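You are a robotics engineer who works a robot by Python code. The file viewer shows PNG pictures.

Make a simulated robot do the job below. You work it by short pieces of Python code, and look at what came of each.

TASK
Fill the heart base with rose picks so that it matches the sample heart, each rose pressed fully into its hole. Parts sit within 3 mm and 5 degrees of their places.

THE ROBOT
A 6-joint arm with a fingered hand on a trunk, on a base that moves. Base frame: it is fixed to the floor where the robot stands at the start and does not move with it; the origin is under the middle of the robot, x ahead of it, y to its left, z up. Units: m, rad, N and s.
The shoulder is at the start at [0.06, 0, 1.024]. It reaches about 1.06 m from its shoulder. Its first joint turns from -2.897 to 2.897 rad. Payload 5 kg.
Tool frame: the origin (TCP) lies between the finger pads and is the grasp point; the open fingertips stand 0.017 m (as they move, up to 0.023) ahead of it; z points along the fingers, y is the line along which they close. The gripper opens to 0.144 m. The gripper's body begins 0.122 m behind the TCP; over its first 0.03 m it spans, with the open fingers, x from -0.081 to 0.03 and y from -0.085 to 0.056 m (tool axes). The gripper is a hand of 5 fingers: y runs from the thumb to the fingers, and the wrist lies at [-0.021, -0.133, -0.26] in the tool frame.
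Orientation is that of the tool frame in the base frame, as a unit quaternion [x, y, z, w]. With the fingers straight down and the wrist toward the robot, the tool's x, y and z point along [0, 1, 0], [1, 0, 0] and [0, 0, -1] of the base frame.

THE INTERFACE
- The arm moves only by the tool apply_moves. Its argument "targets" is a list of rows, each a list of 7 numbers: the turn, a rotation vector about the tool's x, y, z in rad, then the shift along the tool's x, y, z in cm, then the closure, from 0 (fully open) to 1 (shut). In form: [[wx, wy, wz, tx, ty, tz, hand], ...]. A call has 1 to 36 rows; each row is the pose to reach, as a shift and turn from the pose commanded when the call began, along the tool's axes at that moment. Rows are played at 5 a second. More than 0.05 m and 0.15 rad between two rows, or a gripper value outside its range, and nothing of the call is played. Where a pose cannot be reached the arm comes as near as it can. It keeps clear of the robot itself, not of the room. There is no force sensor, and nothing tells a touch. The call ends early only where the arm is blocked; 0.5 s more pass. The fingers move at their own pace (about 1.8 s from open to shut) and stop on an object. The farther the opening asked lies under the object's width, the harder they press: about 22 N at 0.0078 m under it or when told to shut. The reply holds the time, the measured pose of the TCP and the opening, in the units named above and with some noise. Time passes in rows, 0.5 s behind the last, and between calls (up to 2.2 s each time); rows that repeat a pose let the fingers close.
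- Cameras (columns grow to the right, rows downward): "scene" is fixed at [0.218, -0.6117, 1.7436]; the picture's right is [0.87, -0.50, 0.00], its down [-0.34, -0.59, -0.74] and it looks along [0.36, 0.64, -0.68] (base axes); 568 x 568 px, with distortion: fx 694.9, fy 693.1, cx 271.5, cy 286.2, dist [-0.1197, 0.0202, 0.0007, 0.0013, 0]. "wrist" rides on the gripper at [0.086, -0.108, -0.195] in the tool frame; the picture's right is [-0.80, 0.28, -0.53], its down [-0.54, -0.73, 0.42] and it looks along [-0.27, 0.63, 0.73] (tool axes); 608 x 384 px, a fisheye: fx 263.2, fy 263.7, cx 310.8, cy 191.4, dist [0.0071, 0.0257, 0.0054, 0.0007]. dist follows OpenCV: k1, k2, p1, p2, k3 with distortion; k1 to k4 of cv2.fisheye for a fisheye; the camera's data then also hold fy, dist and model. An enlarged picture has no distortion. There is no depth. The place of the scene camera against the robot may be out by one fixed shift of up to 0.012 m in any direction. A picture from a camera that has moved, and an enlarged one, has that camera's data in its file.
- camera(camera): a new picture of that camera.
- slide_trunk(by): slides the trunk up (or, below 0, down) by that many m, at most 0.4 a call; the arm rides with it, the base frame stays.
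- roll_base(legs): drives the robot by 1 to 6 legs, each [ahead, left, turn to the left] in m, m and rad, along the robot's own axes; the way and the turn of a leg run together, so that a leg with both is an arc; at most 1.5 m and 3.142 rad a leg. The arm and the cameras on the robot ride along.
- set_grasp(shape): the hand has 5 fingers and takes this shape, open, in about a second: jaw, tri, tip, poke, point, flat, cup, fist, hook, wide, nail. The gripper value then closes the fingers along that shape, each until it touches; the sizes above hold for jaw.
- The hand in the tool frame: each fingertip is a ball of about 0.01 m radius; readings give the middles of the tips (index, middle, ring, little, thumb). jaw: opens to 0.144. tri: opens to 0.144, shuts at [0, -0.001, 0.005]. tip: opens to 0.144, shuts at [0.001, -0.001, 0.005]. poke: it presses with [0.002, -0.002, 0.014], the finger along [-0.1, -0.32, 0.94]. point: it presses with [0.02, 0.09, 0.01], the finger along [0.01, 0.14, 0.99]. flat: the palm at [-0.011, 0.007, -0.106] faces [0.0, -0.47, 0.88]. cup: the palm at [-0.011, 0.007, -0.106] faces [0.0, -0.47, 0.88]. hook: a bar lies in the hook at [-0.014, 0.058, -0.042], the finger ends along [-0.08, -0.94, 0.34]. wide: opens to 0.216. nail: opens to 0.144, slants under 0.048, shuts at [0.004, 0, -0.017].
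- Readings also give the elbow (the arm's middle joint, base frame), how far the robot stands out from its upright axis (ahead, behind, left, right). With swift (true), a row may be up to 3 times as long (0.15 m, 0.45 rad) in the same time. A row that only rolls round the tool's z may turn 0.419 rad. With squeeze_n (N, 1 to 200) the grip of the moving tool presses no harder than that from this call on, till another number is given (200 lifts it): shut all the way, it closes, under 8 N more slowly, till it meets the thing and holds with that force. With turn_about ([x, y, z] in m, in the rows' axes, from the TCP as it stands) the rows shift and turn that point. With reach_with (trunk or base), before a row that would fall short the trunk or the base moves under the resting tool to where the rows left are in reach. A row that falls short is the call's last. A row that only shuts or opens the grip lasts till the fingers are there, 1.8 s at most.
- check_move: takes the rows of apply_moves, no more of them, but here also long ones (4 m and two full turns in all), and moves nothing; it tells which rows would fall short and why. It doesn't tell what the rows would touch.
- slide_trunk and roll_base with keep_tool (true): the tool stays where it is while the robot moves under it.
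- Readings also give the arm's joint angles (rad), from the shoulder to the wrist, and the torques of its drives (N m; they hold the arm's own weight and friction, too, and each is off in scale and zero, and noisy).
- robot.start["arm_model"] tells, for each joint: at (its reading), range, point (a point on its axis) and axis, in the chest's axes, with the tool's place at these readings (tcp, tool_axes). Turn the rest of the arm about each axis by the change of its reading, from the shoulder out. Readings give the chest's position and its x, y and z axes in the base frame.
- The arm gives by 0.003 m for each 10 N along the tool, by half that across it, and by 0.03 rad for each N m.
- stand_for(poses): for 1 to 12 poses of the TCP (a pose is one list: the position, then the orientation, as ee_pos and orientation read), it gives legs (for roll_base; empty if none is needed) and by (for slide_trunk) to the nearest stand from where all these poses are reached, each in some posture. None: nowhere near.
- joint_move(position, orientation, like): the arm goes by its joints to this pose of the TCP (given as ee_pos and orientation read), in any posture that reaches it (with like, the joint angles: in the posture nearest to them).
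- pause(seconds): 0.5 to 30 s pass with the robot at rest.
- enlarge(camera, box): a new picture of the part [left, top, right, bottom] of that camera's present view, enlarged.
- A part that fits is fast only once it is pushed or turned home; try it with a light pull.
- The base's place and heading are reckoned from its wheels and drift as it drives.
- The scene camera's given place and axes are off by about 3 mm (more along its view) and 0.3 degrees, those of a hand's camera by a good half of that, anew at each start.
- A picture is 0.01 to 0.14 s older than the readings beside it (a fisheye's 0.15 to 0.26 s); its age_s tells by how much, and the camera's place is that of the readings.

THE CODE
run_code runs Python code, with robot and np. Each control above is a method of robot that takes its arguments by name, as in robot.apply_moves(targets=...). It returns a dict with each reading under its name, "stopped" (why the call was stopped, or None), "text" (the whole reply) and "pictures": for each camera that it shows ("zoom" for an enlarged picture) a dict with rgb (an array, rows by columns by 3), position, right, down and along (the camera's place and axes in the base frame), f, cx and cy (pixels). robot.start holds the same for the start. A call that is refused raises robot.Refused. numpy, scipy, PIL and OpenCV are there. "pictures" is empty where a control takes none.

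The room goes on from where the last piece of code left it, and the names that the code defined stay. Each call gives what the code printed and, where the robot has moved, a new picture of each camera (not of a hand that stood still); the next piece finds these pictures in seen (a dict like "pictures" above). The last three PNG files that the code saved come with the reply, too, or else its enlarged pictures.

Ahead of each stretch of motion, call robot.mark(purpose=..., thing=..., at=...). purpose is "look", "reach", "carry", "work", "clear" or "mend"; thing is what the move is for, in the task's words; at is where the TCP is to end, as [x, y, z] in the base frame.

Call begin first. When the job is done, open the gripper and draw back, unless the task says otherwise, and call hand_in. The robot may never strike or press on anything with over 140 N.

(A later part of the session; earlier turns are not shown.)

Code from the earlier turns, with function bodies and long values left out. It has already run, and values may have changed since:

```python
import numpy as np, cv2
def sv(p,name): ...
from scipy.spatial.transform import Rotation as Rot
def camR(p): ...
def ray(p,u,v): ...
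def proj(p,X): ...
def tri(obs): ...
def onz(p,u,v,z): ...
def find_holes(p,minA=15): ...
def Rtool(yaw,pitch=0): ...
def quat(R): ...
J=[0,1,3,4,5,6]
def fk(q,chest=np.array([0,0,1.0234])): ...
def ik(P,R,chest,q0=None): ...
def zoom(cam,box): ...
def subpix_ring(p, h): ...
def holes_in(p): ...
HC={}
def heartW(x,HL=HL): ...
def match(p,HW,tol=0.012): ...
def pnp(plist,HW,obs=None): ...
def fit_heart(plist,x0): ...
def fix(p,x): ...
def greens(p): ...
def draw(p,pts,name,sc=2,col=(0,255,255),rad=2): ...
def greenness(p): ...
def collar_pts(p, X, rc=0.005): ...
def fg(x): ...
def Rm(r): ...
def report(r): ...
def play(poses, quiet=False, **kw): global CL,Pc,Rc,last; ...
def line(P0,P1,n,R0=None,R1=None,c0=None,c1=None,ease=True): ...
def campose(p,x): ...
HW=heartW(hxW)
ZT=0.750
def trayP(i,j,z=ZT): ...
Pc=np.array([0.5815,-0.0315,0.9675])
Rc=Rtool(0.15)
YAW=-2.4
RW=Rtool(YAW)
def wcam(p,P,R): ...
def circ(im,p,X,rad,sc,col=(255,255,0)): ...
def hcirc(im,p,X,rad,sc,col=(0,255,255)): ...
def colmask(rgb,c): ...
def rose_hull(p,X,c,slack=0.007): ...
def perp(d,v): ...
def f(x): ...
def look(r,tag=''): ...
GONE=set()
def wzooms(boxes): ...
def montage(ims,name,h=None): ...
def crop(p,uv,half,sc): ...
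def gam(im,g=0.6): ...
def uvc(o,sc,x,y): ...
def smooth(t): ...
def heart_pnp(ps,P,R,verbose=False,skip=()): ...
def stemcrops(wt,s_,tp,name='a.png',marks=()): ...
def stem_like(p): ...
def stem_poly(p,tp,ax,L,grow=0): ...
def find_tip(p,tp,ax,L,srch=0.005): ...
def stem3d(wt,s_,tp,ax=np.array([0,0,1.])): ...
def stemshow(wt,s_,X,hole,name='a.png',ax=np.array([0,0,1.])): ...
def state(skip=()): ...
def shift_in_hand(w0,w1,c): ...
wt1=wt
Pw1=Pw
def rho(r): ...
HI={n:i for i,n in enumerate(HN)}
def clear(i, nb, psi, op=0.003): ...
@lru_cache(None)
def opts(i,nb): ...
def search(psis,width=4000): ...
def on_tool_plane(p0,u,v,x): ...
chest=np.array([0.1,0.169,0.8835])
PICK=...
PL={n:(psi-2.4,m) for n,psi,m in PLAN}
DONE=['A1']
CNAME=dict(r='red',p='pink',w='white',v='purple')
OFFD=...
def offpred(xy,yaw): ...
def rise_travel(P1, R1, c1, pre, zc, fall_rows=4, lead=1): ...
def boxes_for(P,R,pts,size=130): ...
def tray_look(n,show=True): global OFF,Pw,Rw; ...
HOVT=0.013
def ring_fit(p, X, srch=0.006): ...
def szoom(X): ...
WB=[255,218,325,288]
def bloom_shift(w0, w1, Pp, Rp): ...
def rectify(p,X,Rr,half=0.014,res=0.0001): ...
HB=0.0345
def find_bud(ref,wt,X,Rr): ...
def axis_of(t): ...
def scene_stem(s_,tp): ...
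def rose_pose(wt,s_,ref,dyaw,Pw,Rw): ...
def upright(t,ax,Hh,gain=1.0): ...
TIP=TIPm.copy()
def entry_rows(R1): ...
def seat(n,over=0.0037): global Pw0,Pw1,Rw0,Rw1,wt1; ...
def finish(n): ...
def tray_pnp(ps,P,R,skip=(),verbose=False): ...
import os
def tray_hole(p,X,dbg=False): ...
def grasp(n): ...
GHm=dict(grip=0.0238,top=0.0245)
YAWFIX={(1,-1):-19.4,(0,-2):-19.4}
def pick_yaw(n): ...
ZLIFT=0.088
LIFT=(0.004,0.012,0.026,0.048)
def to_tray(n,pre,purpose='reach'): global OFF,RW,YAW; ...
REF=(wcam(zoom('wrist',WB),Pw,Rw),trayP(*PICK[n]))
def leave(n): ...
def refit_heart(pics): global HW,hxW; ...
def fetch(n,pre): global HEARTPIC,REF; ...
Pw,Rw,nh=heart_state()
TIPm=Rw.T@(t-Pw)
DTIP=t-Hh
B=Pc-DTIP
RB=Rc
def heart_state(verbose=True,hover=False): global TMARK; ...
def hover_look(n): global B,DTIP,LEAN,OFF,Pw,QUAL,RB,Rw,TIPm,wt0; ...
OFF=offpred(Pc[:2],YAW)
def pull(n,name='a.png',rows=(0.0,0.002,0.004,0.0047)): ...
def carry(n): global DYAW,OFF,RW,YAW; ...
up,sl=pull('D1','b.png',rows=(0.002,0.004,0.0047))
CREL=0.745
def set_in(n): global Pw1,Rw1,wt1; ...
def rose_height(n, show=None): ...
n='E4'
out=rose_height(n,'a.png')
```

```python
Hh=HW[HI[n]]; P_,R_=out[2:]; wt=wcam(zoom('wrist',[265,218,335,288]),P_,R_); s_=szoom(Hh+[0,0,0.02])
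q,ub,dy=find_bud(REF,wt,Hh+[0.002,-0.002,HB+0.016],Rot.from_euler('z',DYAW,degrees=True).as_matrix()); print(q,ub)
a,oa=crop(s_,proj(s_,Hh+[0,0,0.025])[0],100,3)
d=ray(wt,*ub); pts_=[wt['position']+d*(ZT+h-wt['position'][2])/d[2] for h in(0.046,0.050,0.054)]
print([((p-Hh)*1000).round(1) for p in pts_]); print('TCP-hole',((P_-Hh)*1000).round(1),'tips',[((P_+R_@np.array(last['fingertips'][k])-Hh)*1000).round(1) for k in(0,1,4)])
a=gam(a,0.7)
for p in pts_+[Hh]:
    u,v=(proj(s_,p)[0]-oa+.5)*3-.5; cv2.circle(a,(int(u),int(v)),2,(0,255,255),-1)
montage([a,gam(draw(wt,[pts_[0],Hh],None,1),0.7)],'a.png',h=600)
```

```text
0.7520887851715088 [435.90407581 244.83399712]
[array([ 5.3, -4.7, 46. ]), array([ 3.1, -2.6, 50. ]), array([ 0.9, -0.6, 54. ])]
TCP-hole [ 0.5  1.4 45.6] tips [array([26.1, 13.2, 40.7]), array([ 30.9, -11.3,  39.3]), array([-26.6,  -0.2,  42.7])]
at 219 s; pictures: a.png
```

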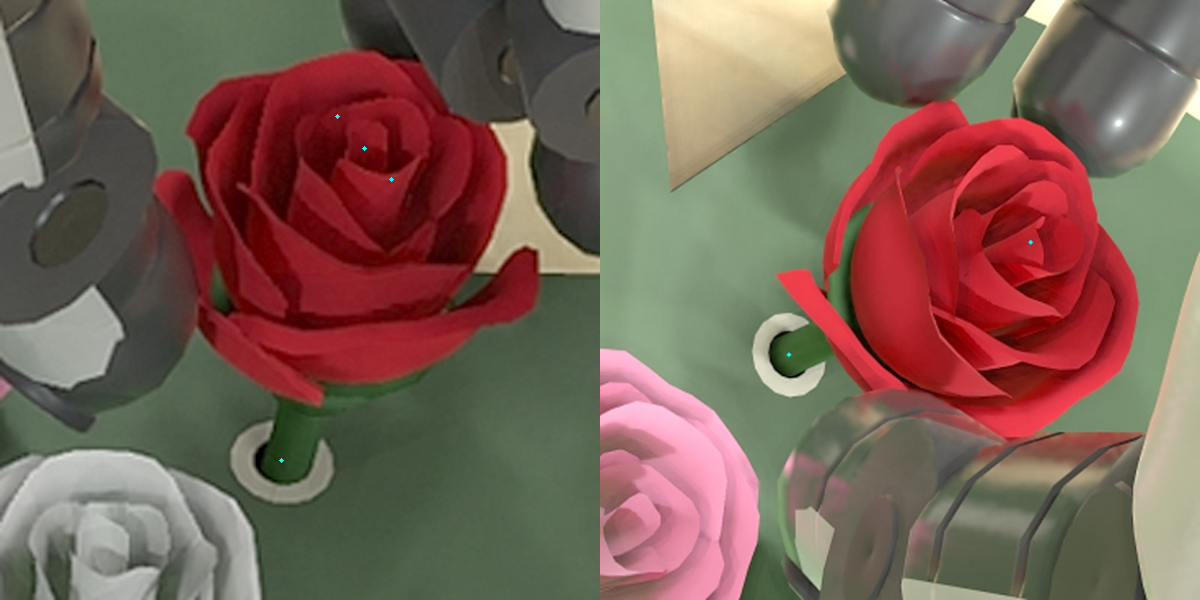

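```python
OFF=np.array([-0.0034,-0.0010,0.0040]); print('hover off',OFFD[-1][2])
Q=Hh+[-0.0005,-0.0005,0.0515]-OFF; print((Q-Pc)*1000)
robot.mark(purpose='work',thing='press the red rose home in its hole',at=(Hh+[0,0,0.05]-OFF).tolist())
r=play([(Pc+(Q-Pc)*[0.3,0.3,0.5],Rc,CREL),(Pc+(Q-Pc)*0.9,Rc,CREL),(Q,Rc,CREL),(Q,Rc,CREL)]); print(r['fingertips'])
out=rose_height(n,'a.png'); print('TCP-hole',((out[2]-Hh)*1000).round(1))
```

```text
hover off [-0.00313778 -0.00084455  0.00407486]
[-1.74169437 -2.93171101  8.77310127]
t 220.2 stop None pos [0.7341, -0.0235, 0.7987] err mm [-0.2  1.4  1.2] rot mrad [-2.8  0.  -0.4] gap 0.0385
[[0.012, 0.0272, 0.0058], [-0.0117, 0.0279, 0.0056], [-0.0346, -0.0088, -0.0864], [-0.052, -0.0107, -0.0936], [-0.0007, -0.03, 0.004]]
holes 5 + 6 off [-4.9 -1.   4.1] rot [-1.4  5.5 -1.6]
bud match 0.77 stands proud by mm 0.6 side miss 0.3
TCP-hole [-2.  -0.5 51.6]
at 220 s; pictures: scene, wrist, a.png
```

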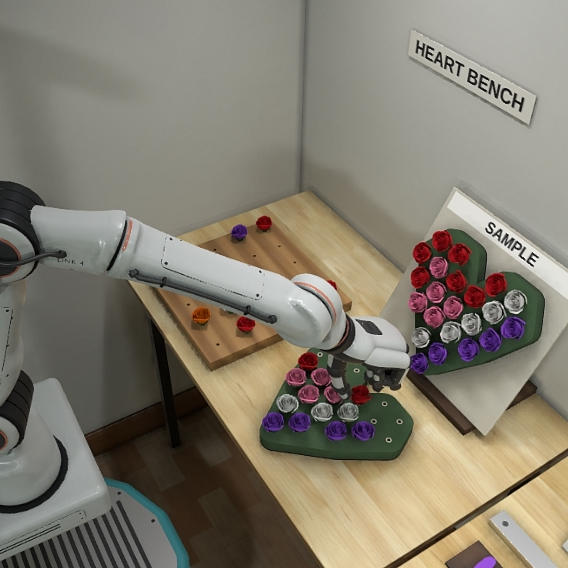

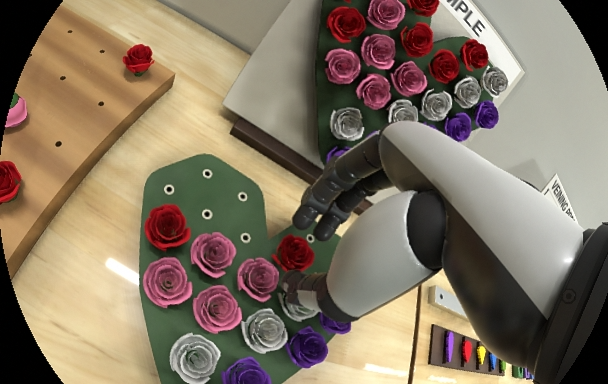

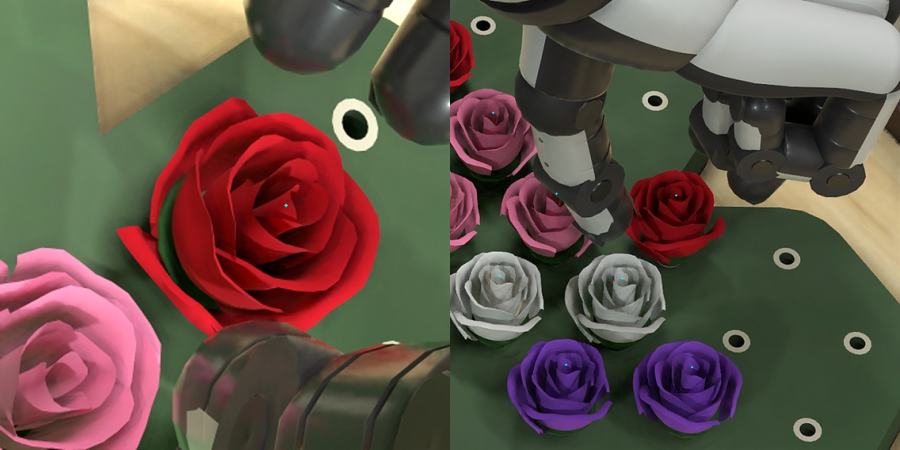

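```python
sA=szoom(Hh+[0,0,0.02]); CPR=0.92
def top_press(n,over=0.005,zup=0.0555,pre=[]):
    Hh=HW[HI[n]]; Rn=Rtool(PL[n][0]); Q=Hh-Rn@np.array([0,0.0018,0])-OFF; zs=0.0507-over
    robot.mark(purpose='work',thing=f'press the {CNAME[HC[n]]} rose home in its hole',at=(Q+[0,0,zs]).tolist())
    o=pre+[(Q+[0,0,zup],Rn,0.80),(Q+[0,0,zup],Rn,CPR),(Q+[0,0,0.0525],Rn,CPR),(Q+[0,0,0.049],Rn,CPR),(Q+[0,0,zs+0.0007],Rn,CPR),(Q+[0,0,zs],Rn,CPR)]
    r=play(o,squeeze_n=22); P_,R_,nh=heart_state(); print('TCP-hole',((P_-Hh)*1000).round(1),'give',((P_-Pc-OFF)[2]*1000).round(1),r['fingertips'][0],r['fingertips'][1],r['fingertips'][4],r['joint torques'])
    return P_,R_
print(last['joint torques'])
P_,R_=top_press(n); sB=szoom(Hh+[0,0,0.02]); c=proj(sA,Hh+[0,0,0.015])[0]
montage([gam(crop(sA,c,80,3)[0],.7),gam(crop(sB,c,80,3)[0],.7),zoom('wrist',WB)['rgb']],'a.png',h=450)
```

```text
[-0.78, -22.84, 0.13, -14.8, 1.03, -0.9, 0.13]
t 222.5 stop None pos [0.7338, -0.0234, 0.7986] err mm [0.8 1.  6.9] rot mrad [-7.1 -4.1 -3.2] gap 0.0124
holes 5 + 6 off [-3.7 -1.   9.8] rot [-5.2 -1.8 -1.4]
TCP-hole [-2.1  0.  51.5] give 5.8 [0.0122, 0.0154, 0.0064] [-0.0119, 0.0127, 0.0043] [-0.0005, -0.0166, 0.0038] [-0.22, -17.72, 0.02, -9.64, 0.39, -0.48, 0.02]
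at 222 s; pictures: scene, wrist, a.png
```

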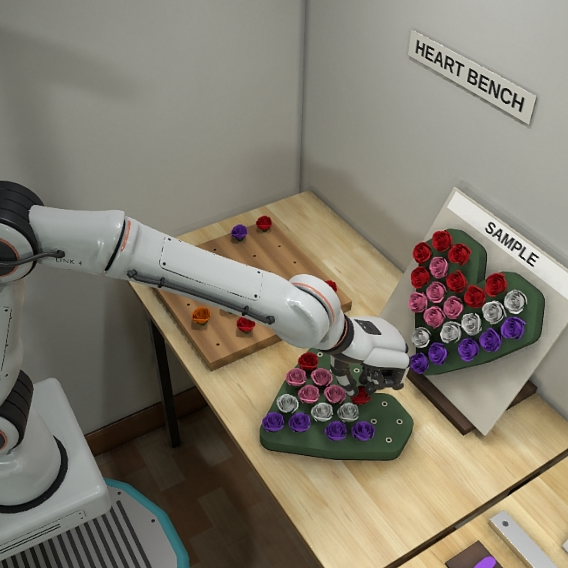

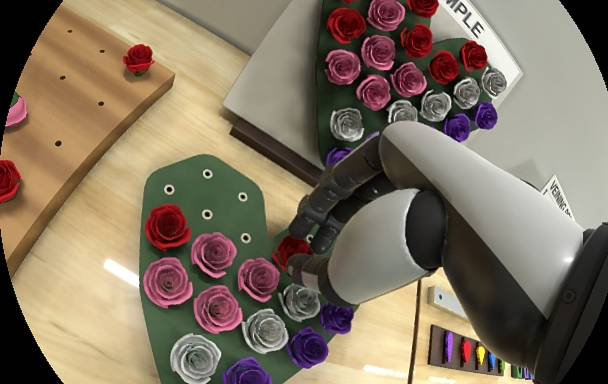

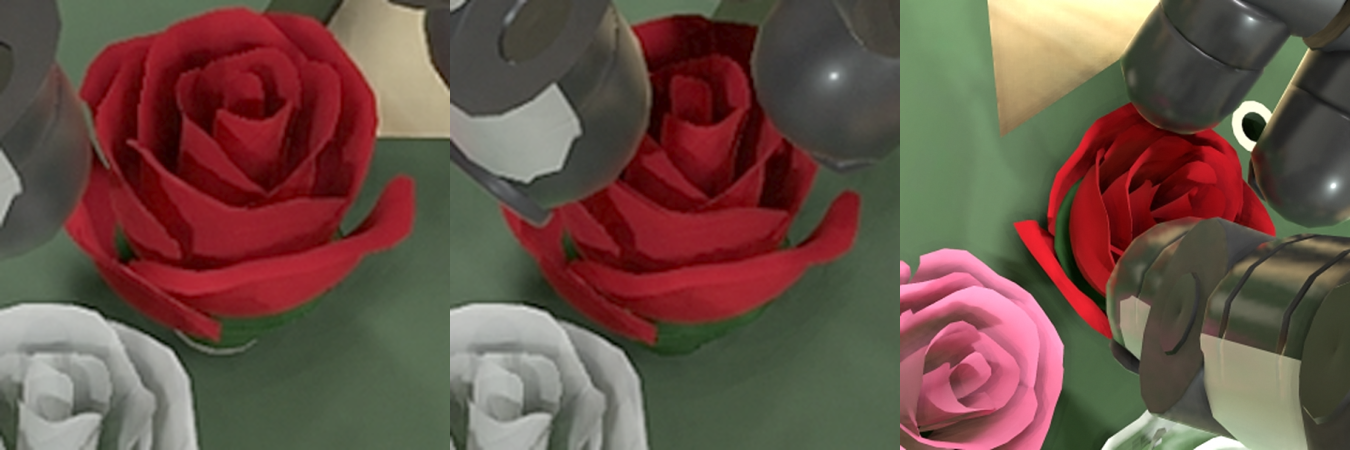

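```python
def leave_top(n):
    DONE.append(n); P0=Pc.copy()
    return [(P0+[0,0,0.007],Rc,CPR),(P0+[0,0,0.020],Rc,0.85)]
def rise_travel(P1,R1,c1,pre,zc,fall_rows=4,lead=1):
    P0,R0,c0=pre[-1]; P0=np.array(P0); D_=np.linalg.norm((P1-P0)[:2]); w=Rot.from_matrix(R0.T@R1).as_rotvec()
    n=int(np.ceil(max(1.5*D_/0.046,1.5*np.linalg.norm(w)/0.14,6))); N=n+2; o=list(pre)
    for k in range(1,N+1):
        s=smooth(k/n); p=P0+(P1-P0)*s
        p[2]=P0[2]+(zc-P0[2])*np.sin(min(k/3,1)*np.pi/2)+(P1[2]-zc)*smooth((k-(N-4))/4)
        o.append((p,R0@Rot.from_rotvec(w*s).as_matrix(),c0+(c1-c0)*min(1,k/4)))
    o.append((np.array(P1),R1,c1)); return o
_tl=tray_look
def tray_look(n,show=False):
    global OFF
    o0=OFF.copy(); _tl(n,show); OFF=o0+(OFF-o0)*np.array([0.6,0.6,0.6])
def set_in(n):
    Hh=HW[HI[n]]; th=Rw@(np.array(last['fingertips'][4])-TIPm); th=(RB@Rc.T@th)[2]; dep=float(np.clip(th-0.0415,0.0042,0.008))
    robot.mark(purpose='carry',thing=f'{CNAME[HC[n]]} rose pick into its hole',at=(B-[0,0,dep]).tolist())
    Q=Hh+[0,0,0.0525]-RB@np.array([0,0.0008,0])-OFF; D0=B-[0,0,dep]
    o=entry_rows(RB)+[(B+[0,0,z],RB,1.0) for z in(-0.001,-dep+0.0005,-dep)]+[(D0,RB,CREL),(D0+(Q-D0)*[.8,.8,.4],RB,0.735),(Q,RB,0.735),(Q,RB,0.735)]
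    r=play(o); print('depth',round(dep*1000,1),'thumb height',round((th-dep)*1000,1),'grip',*rho(r)); return dep
fetch('E5',leave_top('E4'))
```

```text
t 227.2 stop None pos [0.6408, 0.4277, 0.8059] err mm [-0.   2.  -1.1] rot mrad [-4.2  1.5 -0.4] gap 0.0447
tray marks 12 of them holes 6 med res mm 0.24
off [-3.6  0.1  2.6] vs pred [-0.3 -0.3 -0.4] rot [-1.2 -0.4 -3.2] rose in tool [ 0.8  1.  59.6]
heart from 8 holes: shift mm [-2.6  -0.07] turn deg 1.13 rms 0.04
t 229.4 stop None pos [0.6417, 0.4267, 0.7769] err mm [ 0.7  0.9 -0.4] rot mrad [-4.2  1.5 -0.4] gap 0.0335
grip [-0.  -0.1] 27.5 [5.7 4.7 3.2]
t 235.4 stop None pos [0.734, -0.0664, 0.8083] err mm [0.1 3.1 0. ] rot mrad [-4.2  1.5 -0.4] gap 0.0309
grip [-1.5 -0. ] 27.6 [6.5 4.8 3.7]
holes 6 + 0 off [-4.6 -1.5  3.7] rot [-1.5  4.6 -1.3]
 ring in wrist [ 0.02 -0.1 ] 110; ring in scene [ 0.01 -0.01] 91;
q scene/wrist stem, bud 0.92 0.91 0.86 chi 1.6 lean deg [1.2 0.1] tip in tool [ 1.6 -0.9 48.7] head [ 1.6 -0.2  4.9]
tip-hole [-2.2  0.9 13.2]
at 235 s; pictures: scene, wrist, a.png
```

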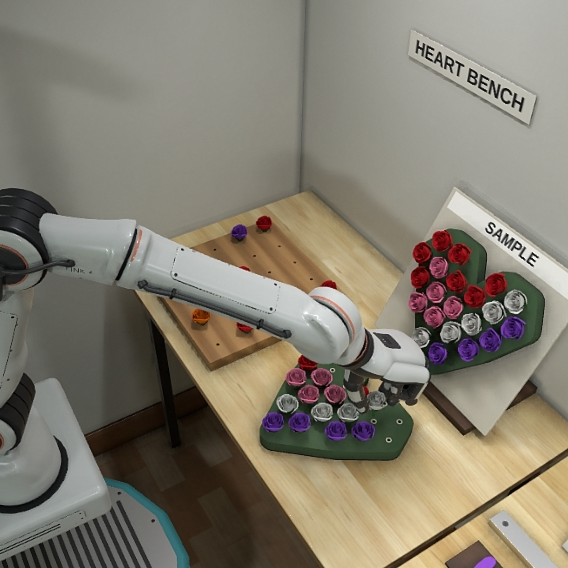

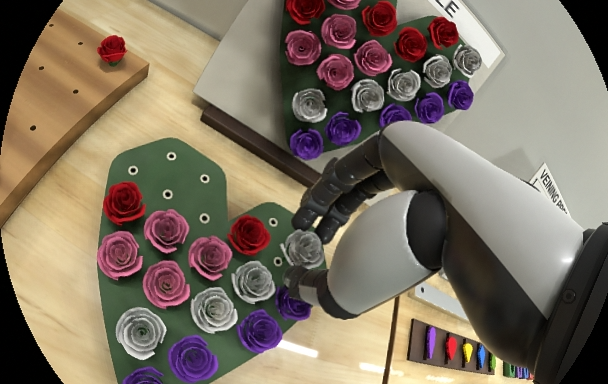

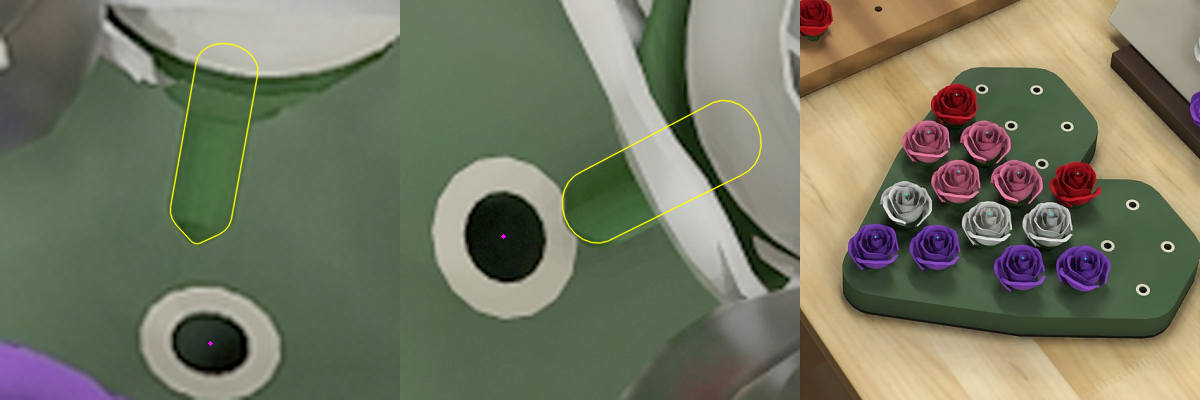

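```python
n='E5'; set_in(n); out=rose_height(n,'a.png')
```

```text
t 238.3 stop None pos [0.7335, -0.0667, 0.7999] err mm [-0.7  2.2  1.1] rot mrad [-4.2  1.5 -0.4] gap 0.0376
depth 4.2 thumb height 40.9 grip [-0.   0.9] 31.4 [6.7 6.7 4.2]
holes 7 + 5 off [-5.  -1.   3.2] rot [-1.9  4.5 -1.1]
bud match 0.71 stands proud by mm 0.7 side miss 0.4
at 238 s; pictures: scene, wrist, a.png
```

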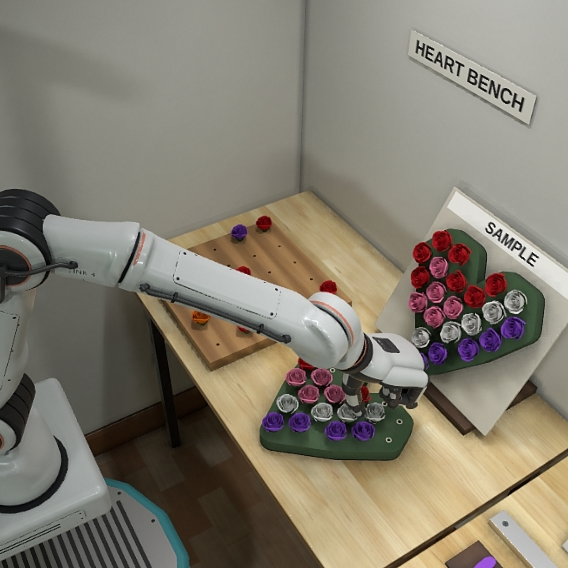

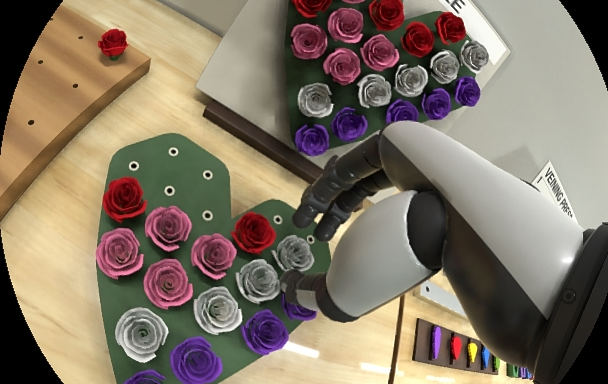

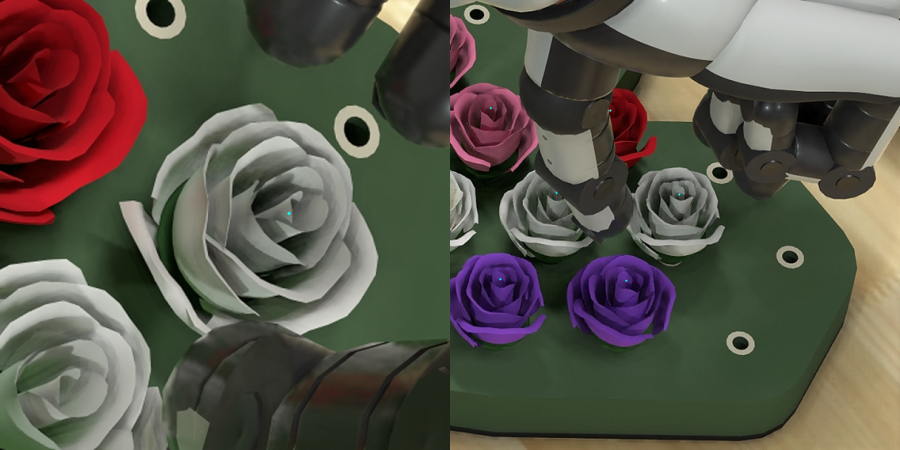

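```python
def press_check(n):
    Hh=HW[HI[n]]; sA=szoom(Hh+[0,0,0.02]); P_,R_=top_press(n); sB=szoom(Hh+[0,0,0.02]); c=proj(sA,Hh+[0,0,0.015])[0]
    cc=proj(sA,Hh+[-0.008,-0.011,0.018])[0].round().astype(int); hp=lambda p:(lambda g:cv2.GaussianBlur(g,(0,0),0.8)-cv2.GaussianBlur(g,(0,0),4))(np.log(p['rgb'].astype(np.float32).sum(2)+25))
    t=hp(sA)[cc[1]-18:cc[1]+18,cc[0]-28:cc[0]+28]; m=cv2.matchTemplate(hp(sB)[cc[1]-30:cc[1]+30,cc[0]-40:cc[0]+40],t,cv2.TM_CCOEFF_NORMED)
    w_=np.clip(m-m.max()+0.1,0,None); gy,gx_=np.mgrid[:m.shape[0],:m.shape[1]]; d=np.array([(w_*gx_).sum(),(w_*gy).sum()])/w_.sum()-12
    e=proj(sA,Hh+[0,0,0.019])[0]-proj(sA,Hh+[0,0,0.02])[0]; print('sank by mm',round(d@e/(e@e),2),'px',d.round(1),'q',round(float(m.max()),2))
    montage([gam(crop(sA,c,75,2)[0],.7),gam(crop(sB,c,75,2)[0],.7)],'b.png')
    z=(P_-Hh)[2]; assert 0.048<z<0.0535 and (P_-Pc-OFF)[2]>0.003, 'press unsure'
press_check('E5'); fetch('E6',leave_top('E5'))
```

```text
t 240.8 stop None pos [0.7341, -0.0649, 0.7977] err mm [0.9 3.9 5.7] rot mrad [-5.7 -5.6 -3.2] gap 0.0123
holes 6 + 5 off [-3.1 -0.6  9.6] rot [-3.8 -3.1 -1.5]
TCP-hole [-0.3  1.  51.6] give 5.9 [0.0127, 0.016, 0.0051] [-0.0135, 0.0126, 0.0043] [-0.0003, -0.0172, 0.0045] [0.96, -19.08, -0.01, -9.37, 0.16, -0.7, -0.11]
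sank by mm 1.48 px [-0.1  3.1] q 0.86
t 246.5 stop None pos [0.7686, 0.4956, 0.8077] err mm [ 0.4  3.2 -0.5] rot mrad [-4.1  6.  -0.9] gap 0.0445
tray marks 12 of them holes 8 med res mm 0.06
off [-1.5  0.9  1.5] vs pred [-0.2  0.5 -0.3] rot [ 0.4  3.  -1. ] rose in tool [-0.1  0.7 59.7]
heart from 7 holes: shift mm [-2.61 -0.08] turn deg 1.13 rms 0.05
t 248.7 stop None pos [0.7676, 0.4944, 0.7765] err mm [-0.7  2.2 -1.2] rot mrad [-4.1  6.  -0.9] gap 0.0326
grip [-0.5  1.3] 27.7 [6.7 5.8 4. ]
t 255.5 stop None pos [0.7317, -0.1133, 0.808] err mm [-1.1  1.5  0.5] rot mrad [-4.8  3.6  0.6] gap 0.0292
grip [-2.2  1. ] 27.3 [5.3 5.8 3.8]
holes 8 + 0 off [-5.  -2.4  3.8] rot [-1.9  3.7  3.1]
 ring in wrist [ 0.04 -0.12] 161; ring in scene [ 0.06 -0.  ] 109;
q scene/wrist stem, bud 0.93 0.68 0.76 chi 1.3 lean deg [-1.4  0.3] tip in tool [ 0.7  2.2 48.1] head [1.1 1.  5. ]
tip-hole [ 0.2 -0.6 13.1]
at 256 s; pictures: scene, wrist, b.png, a.png
```

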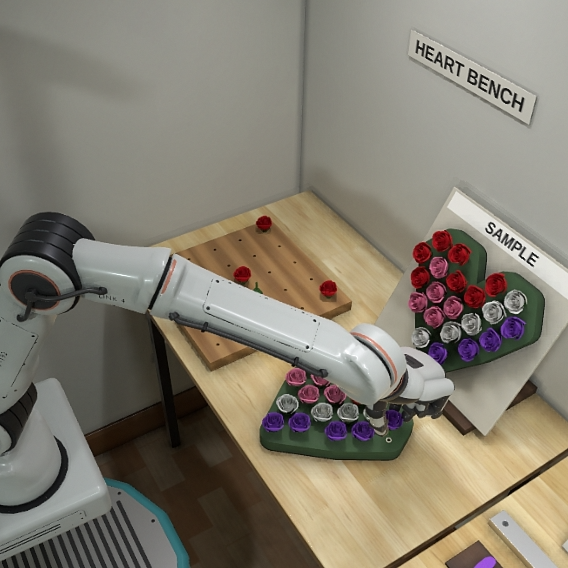

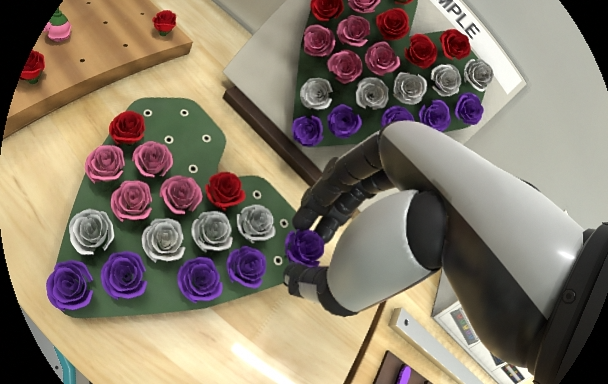

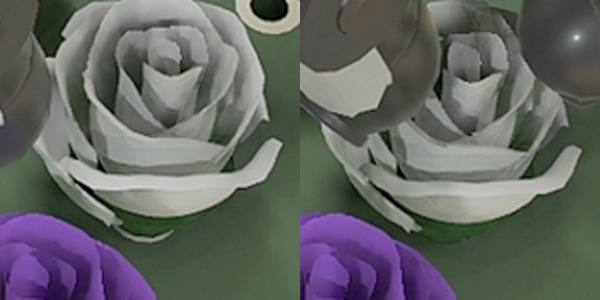

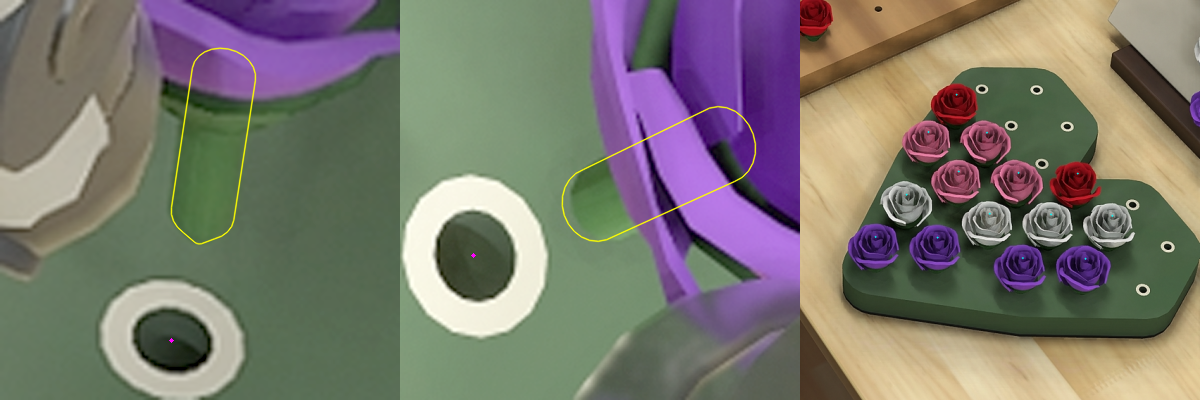

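```python
YAWFIX.update({(-1,-1):46.0,(0,0):46.0,(2,-2):-1.6}); GHm['top']=0.025
finish('E6'); fetch('F4',leave('E6')); os.remove('b.png')
```

```text
t 257.5 stop None pos [0.7331, -0.1113, 0.7753] err mm [0.5 2.9 4.9] rot mrad [-6.   2.  -0.6] gap 0.0318
holes 4 + 0 off [-5.  -1.7  7.6] rot [-1.7  4.5  3.3]
tip if unslipped [ -0.1   0.7 -20.2] slip along/across mm, q [ 0.11 -6.02  0.45] arm give mm 3.8
t 258.8 stop None pos [0.732, -0.1125, 0.7803] err mm [-0.6  1.7  0.3] rot mrad [-4.8  3.6  0.6] gap 0.033
holes 4 + 0 off [-4.5 -1.3  2.7] rot [-1.2  5.1  5.9]
hand rose 4.8 mm (read 5.0 ); fingers slid [4.87 0.56 0.96] => rose rose -0.1 grip [-0.5  1.1] 28.5 [5.  7.1 3.8]
t 263.9 stop None pos [0.6422, 0.2987, 0.8075] err mm [-1.1  4.   0.6] rot mrad [-1.9  0.7 -0.9] gap 0.0453
tray marks 13 of them holes 8 med res mm 0.11
off [-3.6  1.6  4.2] vs pred [-0.7  0.8  1.1] rot [ 1.3  0.6 -2.2] rose in tool [-0.7  0.7 61.1]
heart from 6 holes: shift mm [-3.08  0.12] turn deg 0.96 rms 0.05
t 266.2 stop None pos [0.6436, 0.2981, 0.7767] err mm [-0.1  3.9 -0. ] rot mrad [-1.9  0.7 -0.9] gap 0.0316
grip [-2.  -0.9] 28.9 [5.2 5.6 4. ]
t 271.1 stop None pos [0.7709, -0.0898, 0.8096] err mm [-0.6  2.7  0.6] rot mrad [1.5 7.1 2.5] gap 0.0311
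grip [ 0.7 -1. ] 27.1 [5.2 5.6 3.9]
holes 6 + 0 off [-5.1 -1.7  3. ] rot [1.2 7.3 3.5]
 ring in wrist [0.13 0.01] 111; ring in scene [-0.02 -0.1 ] 92;
q scene/wrist stem, bud 0.94 0.89 0.85 chi 1.0 lean deg [-0.6 -0.7] tip in tool [ 1.1  0.5 49.3] head [ 0.6 -0.3  5. ]
tip-hole [-1.5  0.9 12.7]
at 271 s; pictures: scene, wrist, a.png
```

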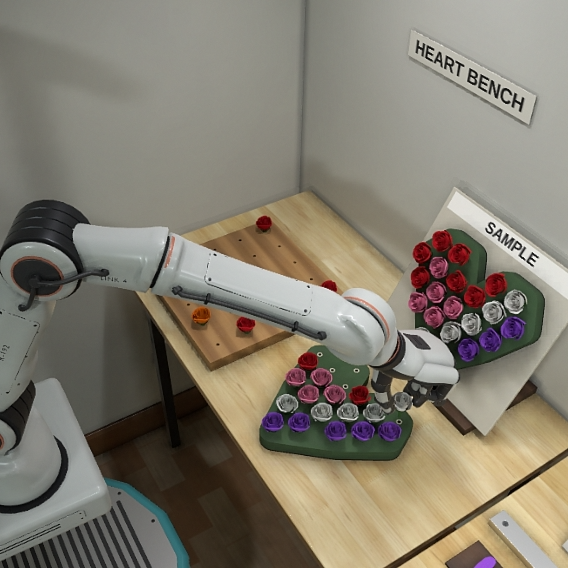

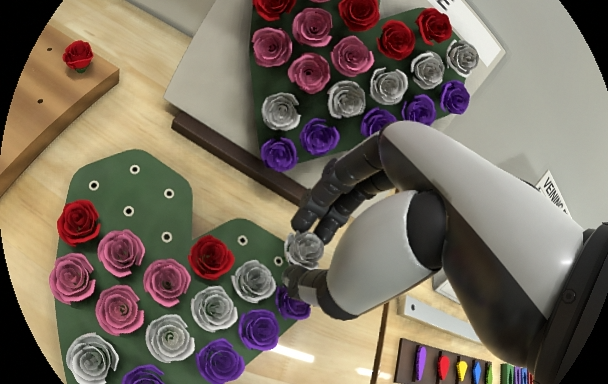

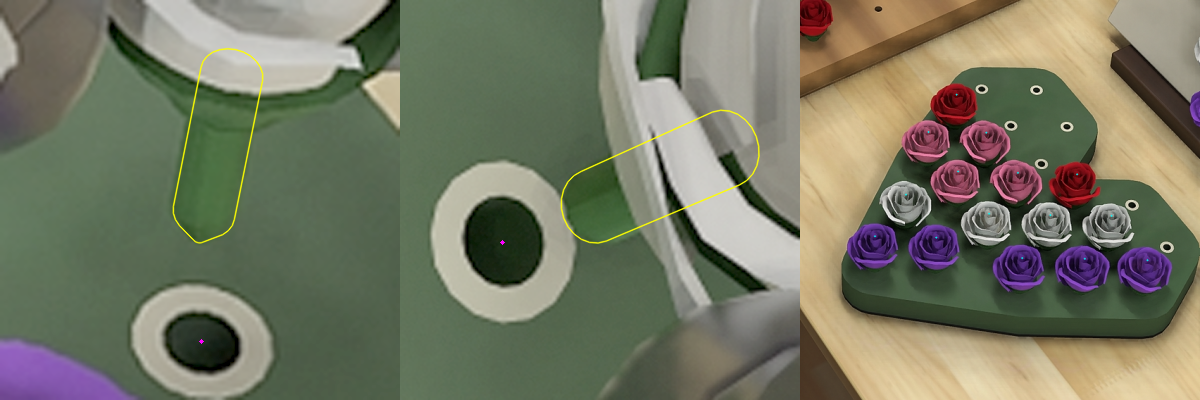

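```python
def top_finish(n):
    set_in(n); h,q,_,_=rose_height(n,'c.png')
    assert q>0.5 and h<0.004, 'has not slid down'
    os.remove('c.png'); press_check(n)
top_finish('F4'); fetch('F3',leave_top('F4'))
```

```text
t 274.0 stop None pos [0.7728, -0.0898, 0.8006] err mm [0.4 2.3 1.1] rot mrad [1.5 7.1 2.5] gap 0.0375
depth 4.2 thumb height 41.4 grip [1.9 0.5] 31.2 [6.3 6.1 5.1]
holes 6 + 2 off [-4.2 -1.1  3.8] rot [1.6 7.3 3.5]
bud match 0.84 stands proud by mm 1.5 side miss 0.4
t 276.5 stop None pos [0.771, -0.0901, 0.798] err mm [-0.4  2.   5.3] rot mrad [-5.7 -5.6  2.5] gap 0.0122
holes 6 + 2 off [-4.5 -1.2  8. ] rot [-3.4  0.4  3.3]
TCP-hole [-1.2  0.5 50.7] give 5.0 [0.0127, 0.0151, 0.0046] [-0.0133, 0.0133, 0.0035] [0.0002, -0.0167, 0.004] [-1.23, -21.84, 0.16, -9.73, 0.63, -0.59, 0.12]
sank by mm 1.17 px [-0.6  2.4] q 0.82
t 281.6 stop None pos [0.7057, 0.3636, 0.807] err mm [-0.8  2.5 -0.4] rot mrad [-2.2  5.2  3.6] gap 0.0442
tray marks 15 of them holes 10 med res mm 0.11
off [-2.7  0.7  3.5] vs pred [-0.5  0.   0.9] rot [0.9 3.9 1.7] rose in tool [-0.1  1.2 60.9]
heart from 5 holes: shift mm [-3.08  0.11] turn deg 0.96 rms 0.04
t 283.8 stop None pos [0.7073, 0.3645, 0.7782] err mm [0.5 3.5 0.9] rot mrad [-2.2  5.2  3.6] gap 0.0312
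grip [-0.3  1.5] 27.5 [5.4 5.7 4.4]
t 289.3 stop None pos [0.773, -0.045, 0.8106] err mm [0.4 2.6 1.3] rot mrad [-1.4  4.3 -0.4] gap 0.0295
grip [-2.3  1.1] 27.2 [5.1 6.4 4.4]
holes 5 + 0 off [-4.2 -1.7  3.8] rot [-1.   8.3  1. ]
 ring in wrist [0.07 0.06] 93; ring in scene [ 0.03 -0.2 ] 77;
q scene/wrist stem, bud 0.93 0.91 0.86 chi 2.4 lean deg [ 0.7 -0.9] tip in tool [ 1.6  0.5 50.3] head [0.9 0.7 6. ]
tip-hole [-0.6  1.1 12.7]
at 289 s; pictures: scene, wrist, b.png, a.png
```

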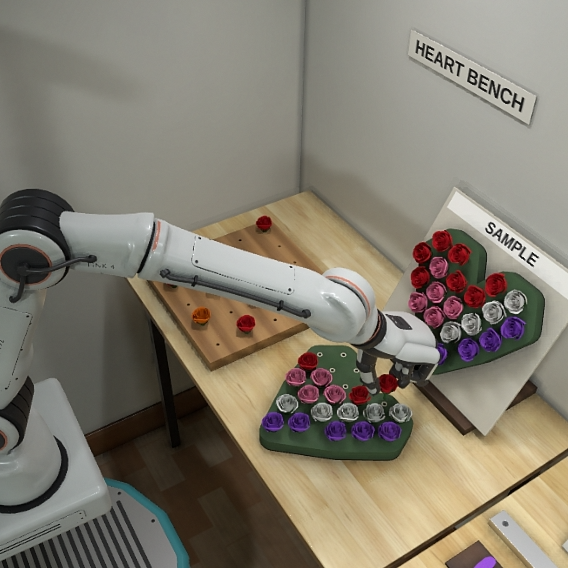

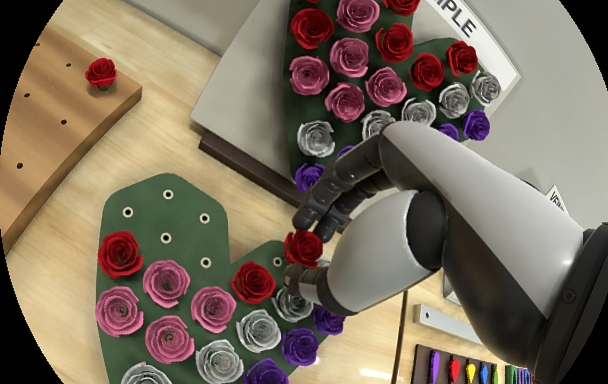

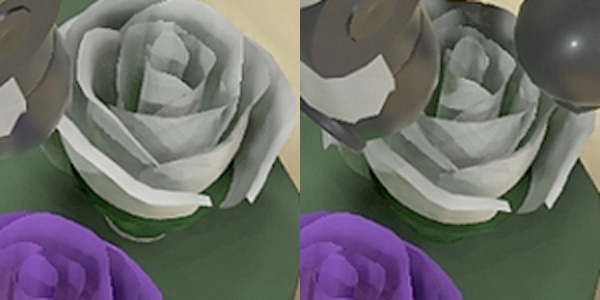

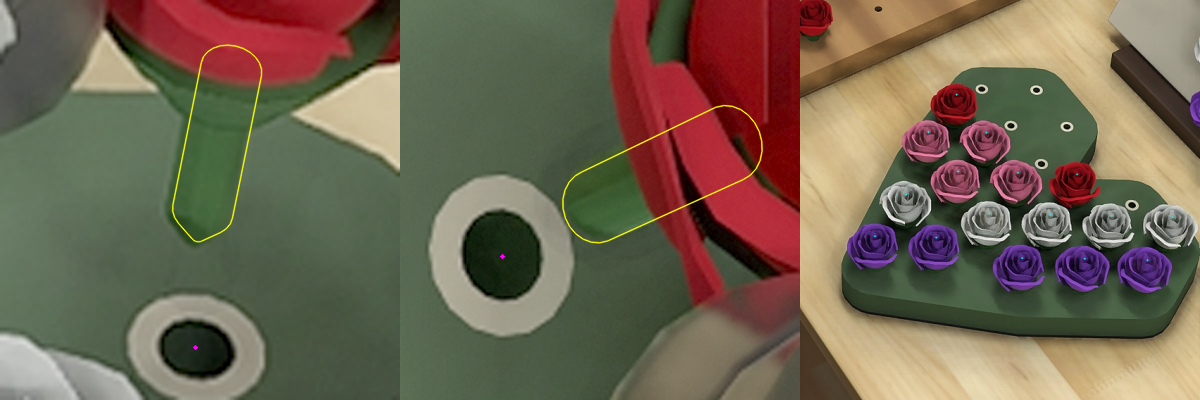

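```python
top_finish('F3'); fetch('E3',leave_top('F3'))
```

```text
t 292.4 stop None pos [0.7724, -0.0436, 0.7987] err mm [-0.2  3.5 -0. ] rot mrad [ 0.1  5.7 -0.4] gap 0.0376
depth 4.6 thumb height 41.5 grip [0.1 0.1] 31.4 [5.3 6.  4.4]
holes 5 + 5 off [-5.3 -1.3  2.7] rot [-1.1  7.8  1. ]
bud match 0.85 stands proud by mm 1.1 side miss 0.1
t 295.0 stop None pos [0.7725, -0.0446, 0.7994] err mm [0.9 2.5 7.5] rot mrad [-5.7 -2.7  2.5] gap 0.0118
holes 5 + 5 off [-3.  -0.8  9.2] rot [-3.9  1.6  1.1]
TCP-hole [-0.6  0.9 51.1] give 5.4 [0.0122, 0.0151, 0.0055] [-0.0132, 0.0139, 0.0034] [0.0003, -0.0171, 0.0038] [0.09, -19.09, 0.35, -8.32, 0.19, -0.54, -0.05]
sank by mm 1.02 px [1.6 2.5] q 0.84
t 298.9 stop None pos [0.6456, 0.2335, 0.8065] err mm [0.7 2.3 0. ] rot mrad [-2.7  5.7  2.5] gap 0.0431
tray marks 22 of them holes 16 med res mm 0.11
off [-4.4  0.2  3.9] vs pred [-0.4  0.3  0.4] rot [-3.3 -0.6 -0.9] rose in tool [ 0.4  1.2 60.4]
heart from 4 holes: shift mm [-3.08  0.1 ] turn deg 0.96 rms 0.04
t 301.3 stop None pos [0.6448, 0.2327, 0.7769] err mm [-0.4  1.7  0.2] rot mrad [-4.2  4.3  2.5] gap 0.032
grip [-0.6  1.1] 28.0 [5.1 5.7 4. ]
t 304.8 stop None pos [0.7355, 0.0239, 0.8081] err mm [ 0.2  3.5 -1.1] rot mrad [-2.7  5.7  2.5] gap 0.0315
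grip [1.8 1.5] 27.3 [5.3 5.7 3.2]
holes 4 + 0 off [-4.6 -0.7  3.6] rot [-3.3  7.2 -0.5]
 ring in wrist [-0.06 -0.17] 100; ring in scene [ 0.03 -0.15] 70;
q scene/wrist stem, bud 0.92 0.92 0.9 chi 2.0 lean deg [ 2.7 -0.5] tip in tool [ 2.4  0.3 50.3] head [1.9 2.  6. ]
tip-hole [-1.3  2.3 12.5]
at 305 s; pictures: scene, wrist, b.png, a.png
```

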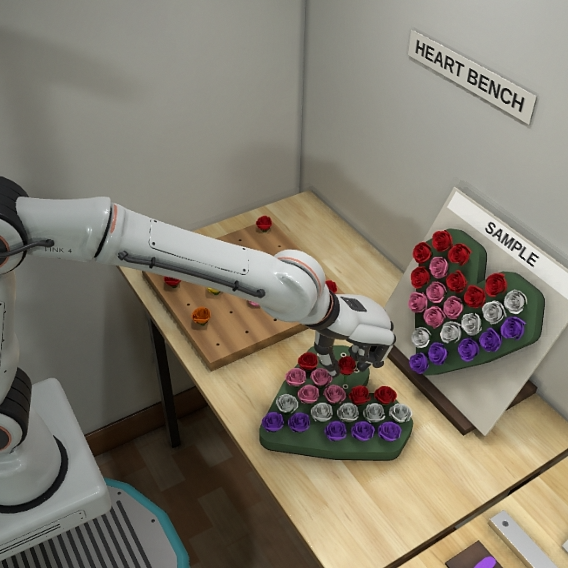

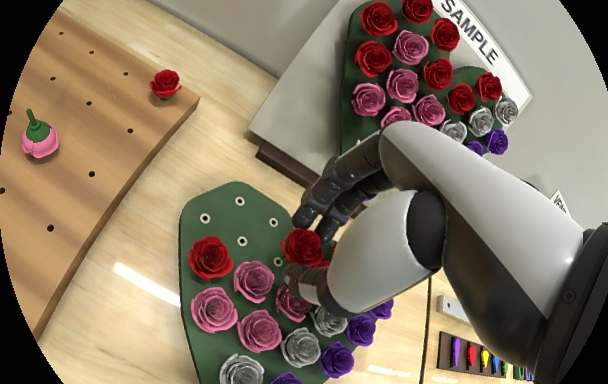

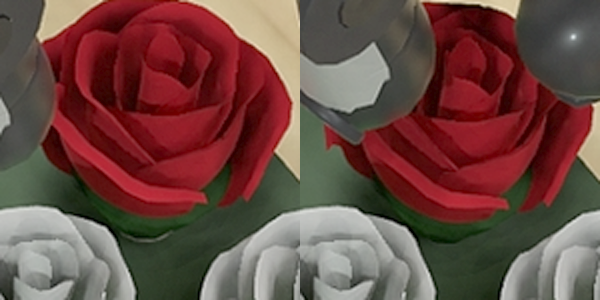

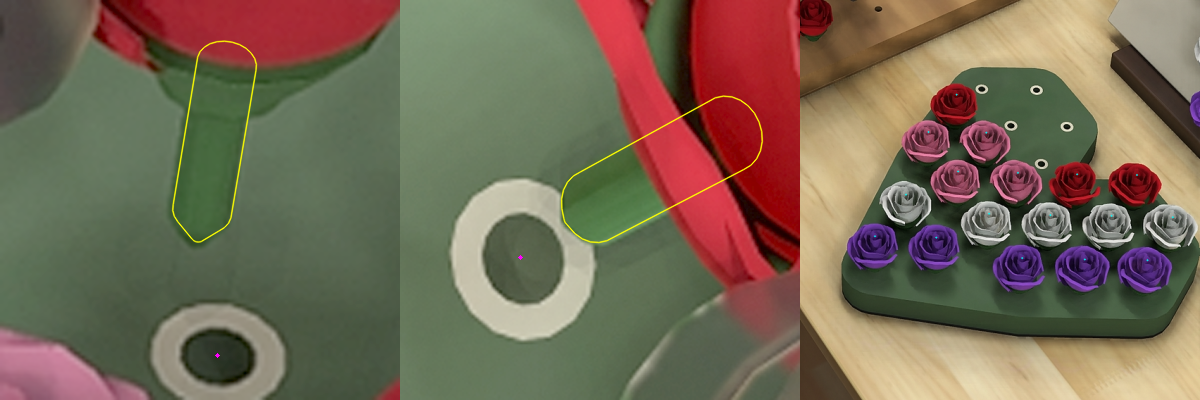

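```python
zd3=wcam(zoom('wrist',[10,95,75,170]),Pw,Rw)
B=Pc-DTIP; RB=Rc; top_finish('E3')
INV=np.array([0.7263,0.2786,ZT])
def Rroll(yaw,th): return Rtool(yaw)@Rot.from_euler('y',-th,degrees=True).as_matrix()
print('index side down?',Rroll(0,45)[:,0].round(2),Rroll(0,45)[:,2].round(2))
for yaw in(-40,-20,0,10,20,40):
    q=np.array([0.,0.1,0,1.9,0,0.6,-0.3]); print('yaw',yaw)
    for th in(0,-20,-42,0,25,48):
        q,e=ik(INV+[0,0,0.02],Rroll(yaw,th),chest,q)
        if th in(0,-42,48): print('   ',th,q[J].round(2),round(e,4))
```

```text
t 307.5 stop None pos [0.7367, 0.0227, 0.7997] err mm [0.9 2.4 0.8] rot mrad [-4.2  4.3  2.5] gap 0.0367
depth 5.8 thumb height 41.5 grip [-0.6  0.9] 30.6 [5.7 6.  3.4]
holes 4 + 7 off [-3.7 -1.8  3.8] rot [-4.5  6.2 -0.7]
bud match 0.69 stands proud by mm 1.0 side miss 0.4
t 310.1 stop None pos [0.7368, 0.0205, 0.7973] err mm [2.  0.2 5.2] rot mrad [-7.1 -4.1 -0.4] gap 0.0119
holes 4 + 7 off [-2.4 -2.8  8.7] rot [-8.  -1.5 -1.1]
TCP-hole [ 0.4 -2.1 50.7] give 5.0 [0.0128, 0.0147, 0.0057] [-0.0124, 0.0157, 0.0049] [-0.0004, -0.0169, 0.0044] [-1.74, -17.28, 0.16, -8.16, 0.54, 0.28, 0.15]
sank by mm 1.29 px [1.7 2.9] q 0.72
index side down? [ 0.    0.71 -0.71] [ 0.   -0.71 -0.71]
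yaw -40
    0 [-0.38  0.23  1.91 -1.06  0.97  1.32] 0.0
    -42 [-0.14  0.03  2.4   0.47 -0.28  0.74] 0.0
    0 [-0.38  0.23  1.91 -1.06  0.97  1.32] 0.0
    48 [-0.52  0.8   1.22 -1.56  2.03  0.42] 0.0
yaw -20
    0 [-0.3   0.15  2.01 -0.92  0.66  1.04] 0.0
    -42 [ 0.06  0.11  2.31 -1.03 -0.45  1.94] 0.0
    0 [-0.3   0.15  2.01 -0.92  0.66  1.04] 0.0
    48 [-0.57  0.61  1.55 -1.52  1.63  0.57] 0.0
yaw 0
    0 [-0.2   0.12  2.05 -0.46  0.41  0.39] 0.0
    -42 [ 0.18  0.25  2.12  1.27  0.8  -1.33] 0.0
    0 [-0.2   0.12  2.05 -0.46  0.41  0.39] 0.0
    48 [-0.59  0.42  1.84 -1.57  1.27  0.69] 0.0
yaw 10
    0 [-0.15  0.13  2.04 -0.04  0.38 -0.16] 0.0
    -42 [ 0.21  0.34  1.99  1.06  0.98 -1.36] 0.0
    0 [-0.15  0.13  2.04 -0.04  0.38 -0.16] 0.0
    48 [-0.58  0.33  1.98 -1.64  1.09  0.75] 0.0
yaw 20
    0 [-0.1   0.14  2.02  0.31  0.43 -0.71] 0.0
    -42 [ 0.22  0.43  1.85  0.88  1.15 -1.41] 0.0
    0 [-0.1   0.14  2.02  0.31  0.43 -0.71] 0.0
    48 [-0.55  0.25  2.1  -1.73  0.91  0.82] 0.0
yaw 40
    0 [-0.02  0.21  1.93  0.56  0.69 -1.4 ] 0.0
    -42 [ 0.2   0.62  1.55  0.56  1.51 -1.56] 0.0
    0 [-0.02  0.21  1.93  0.56  0.69 -1.4 ] 0.0
    48 [-0.43  0.1   2.28  1.32 -0.54 -1.79] 0.0
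at 310 s; pictures: scene, wrist, b.png
```

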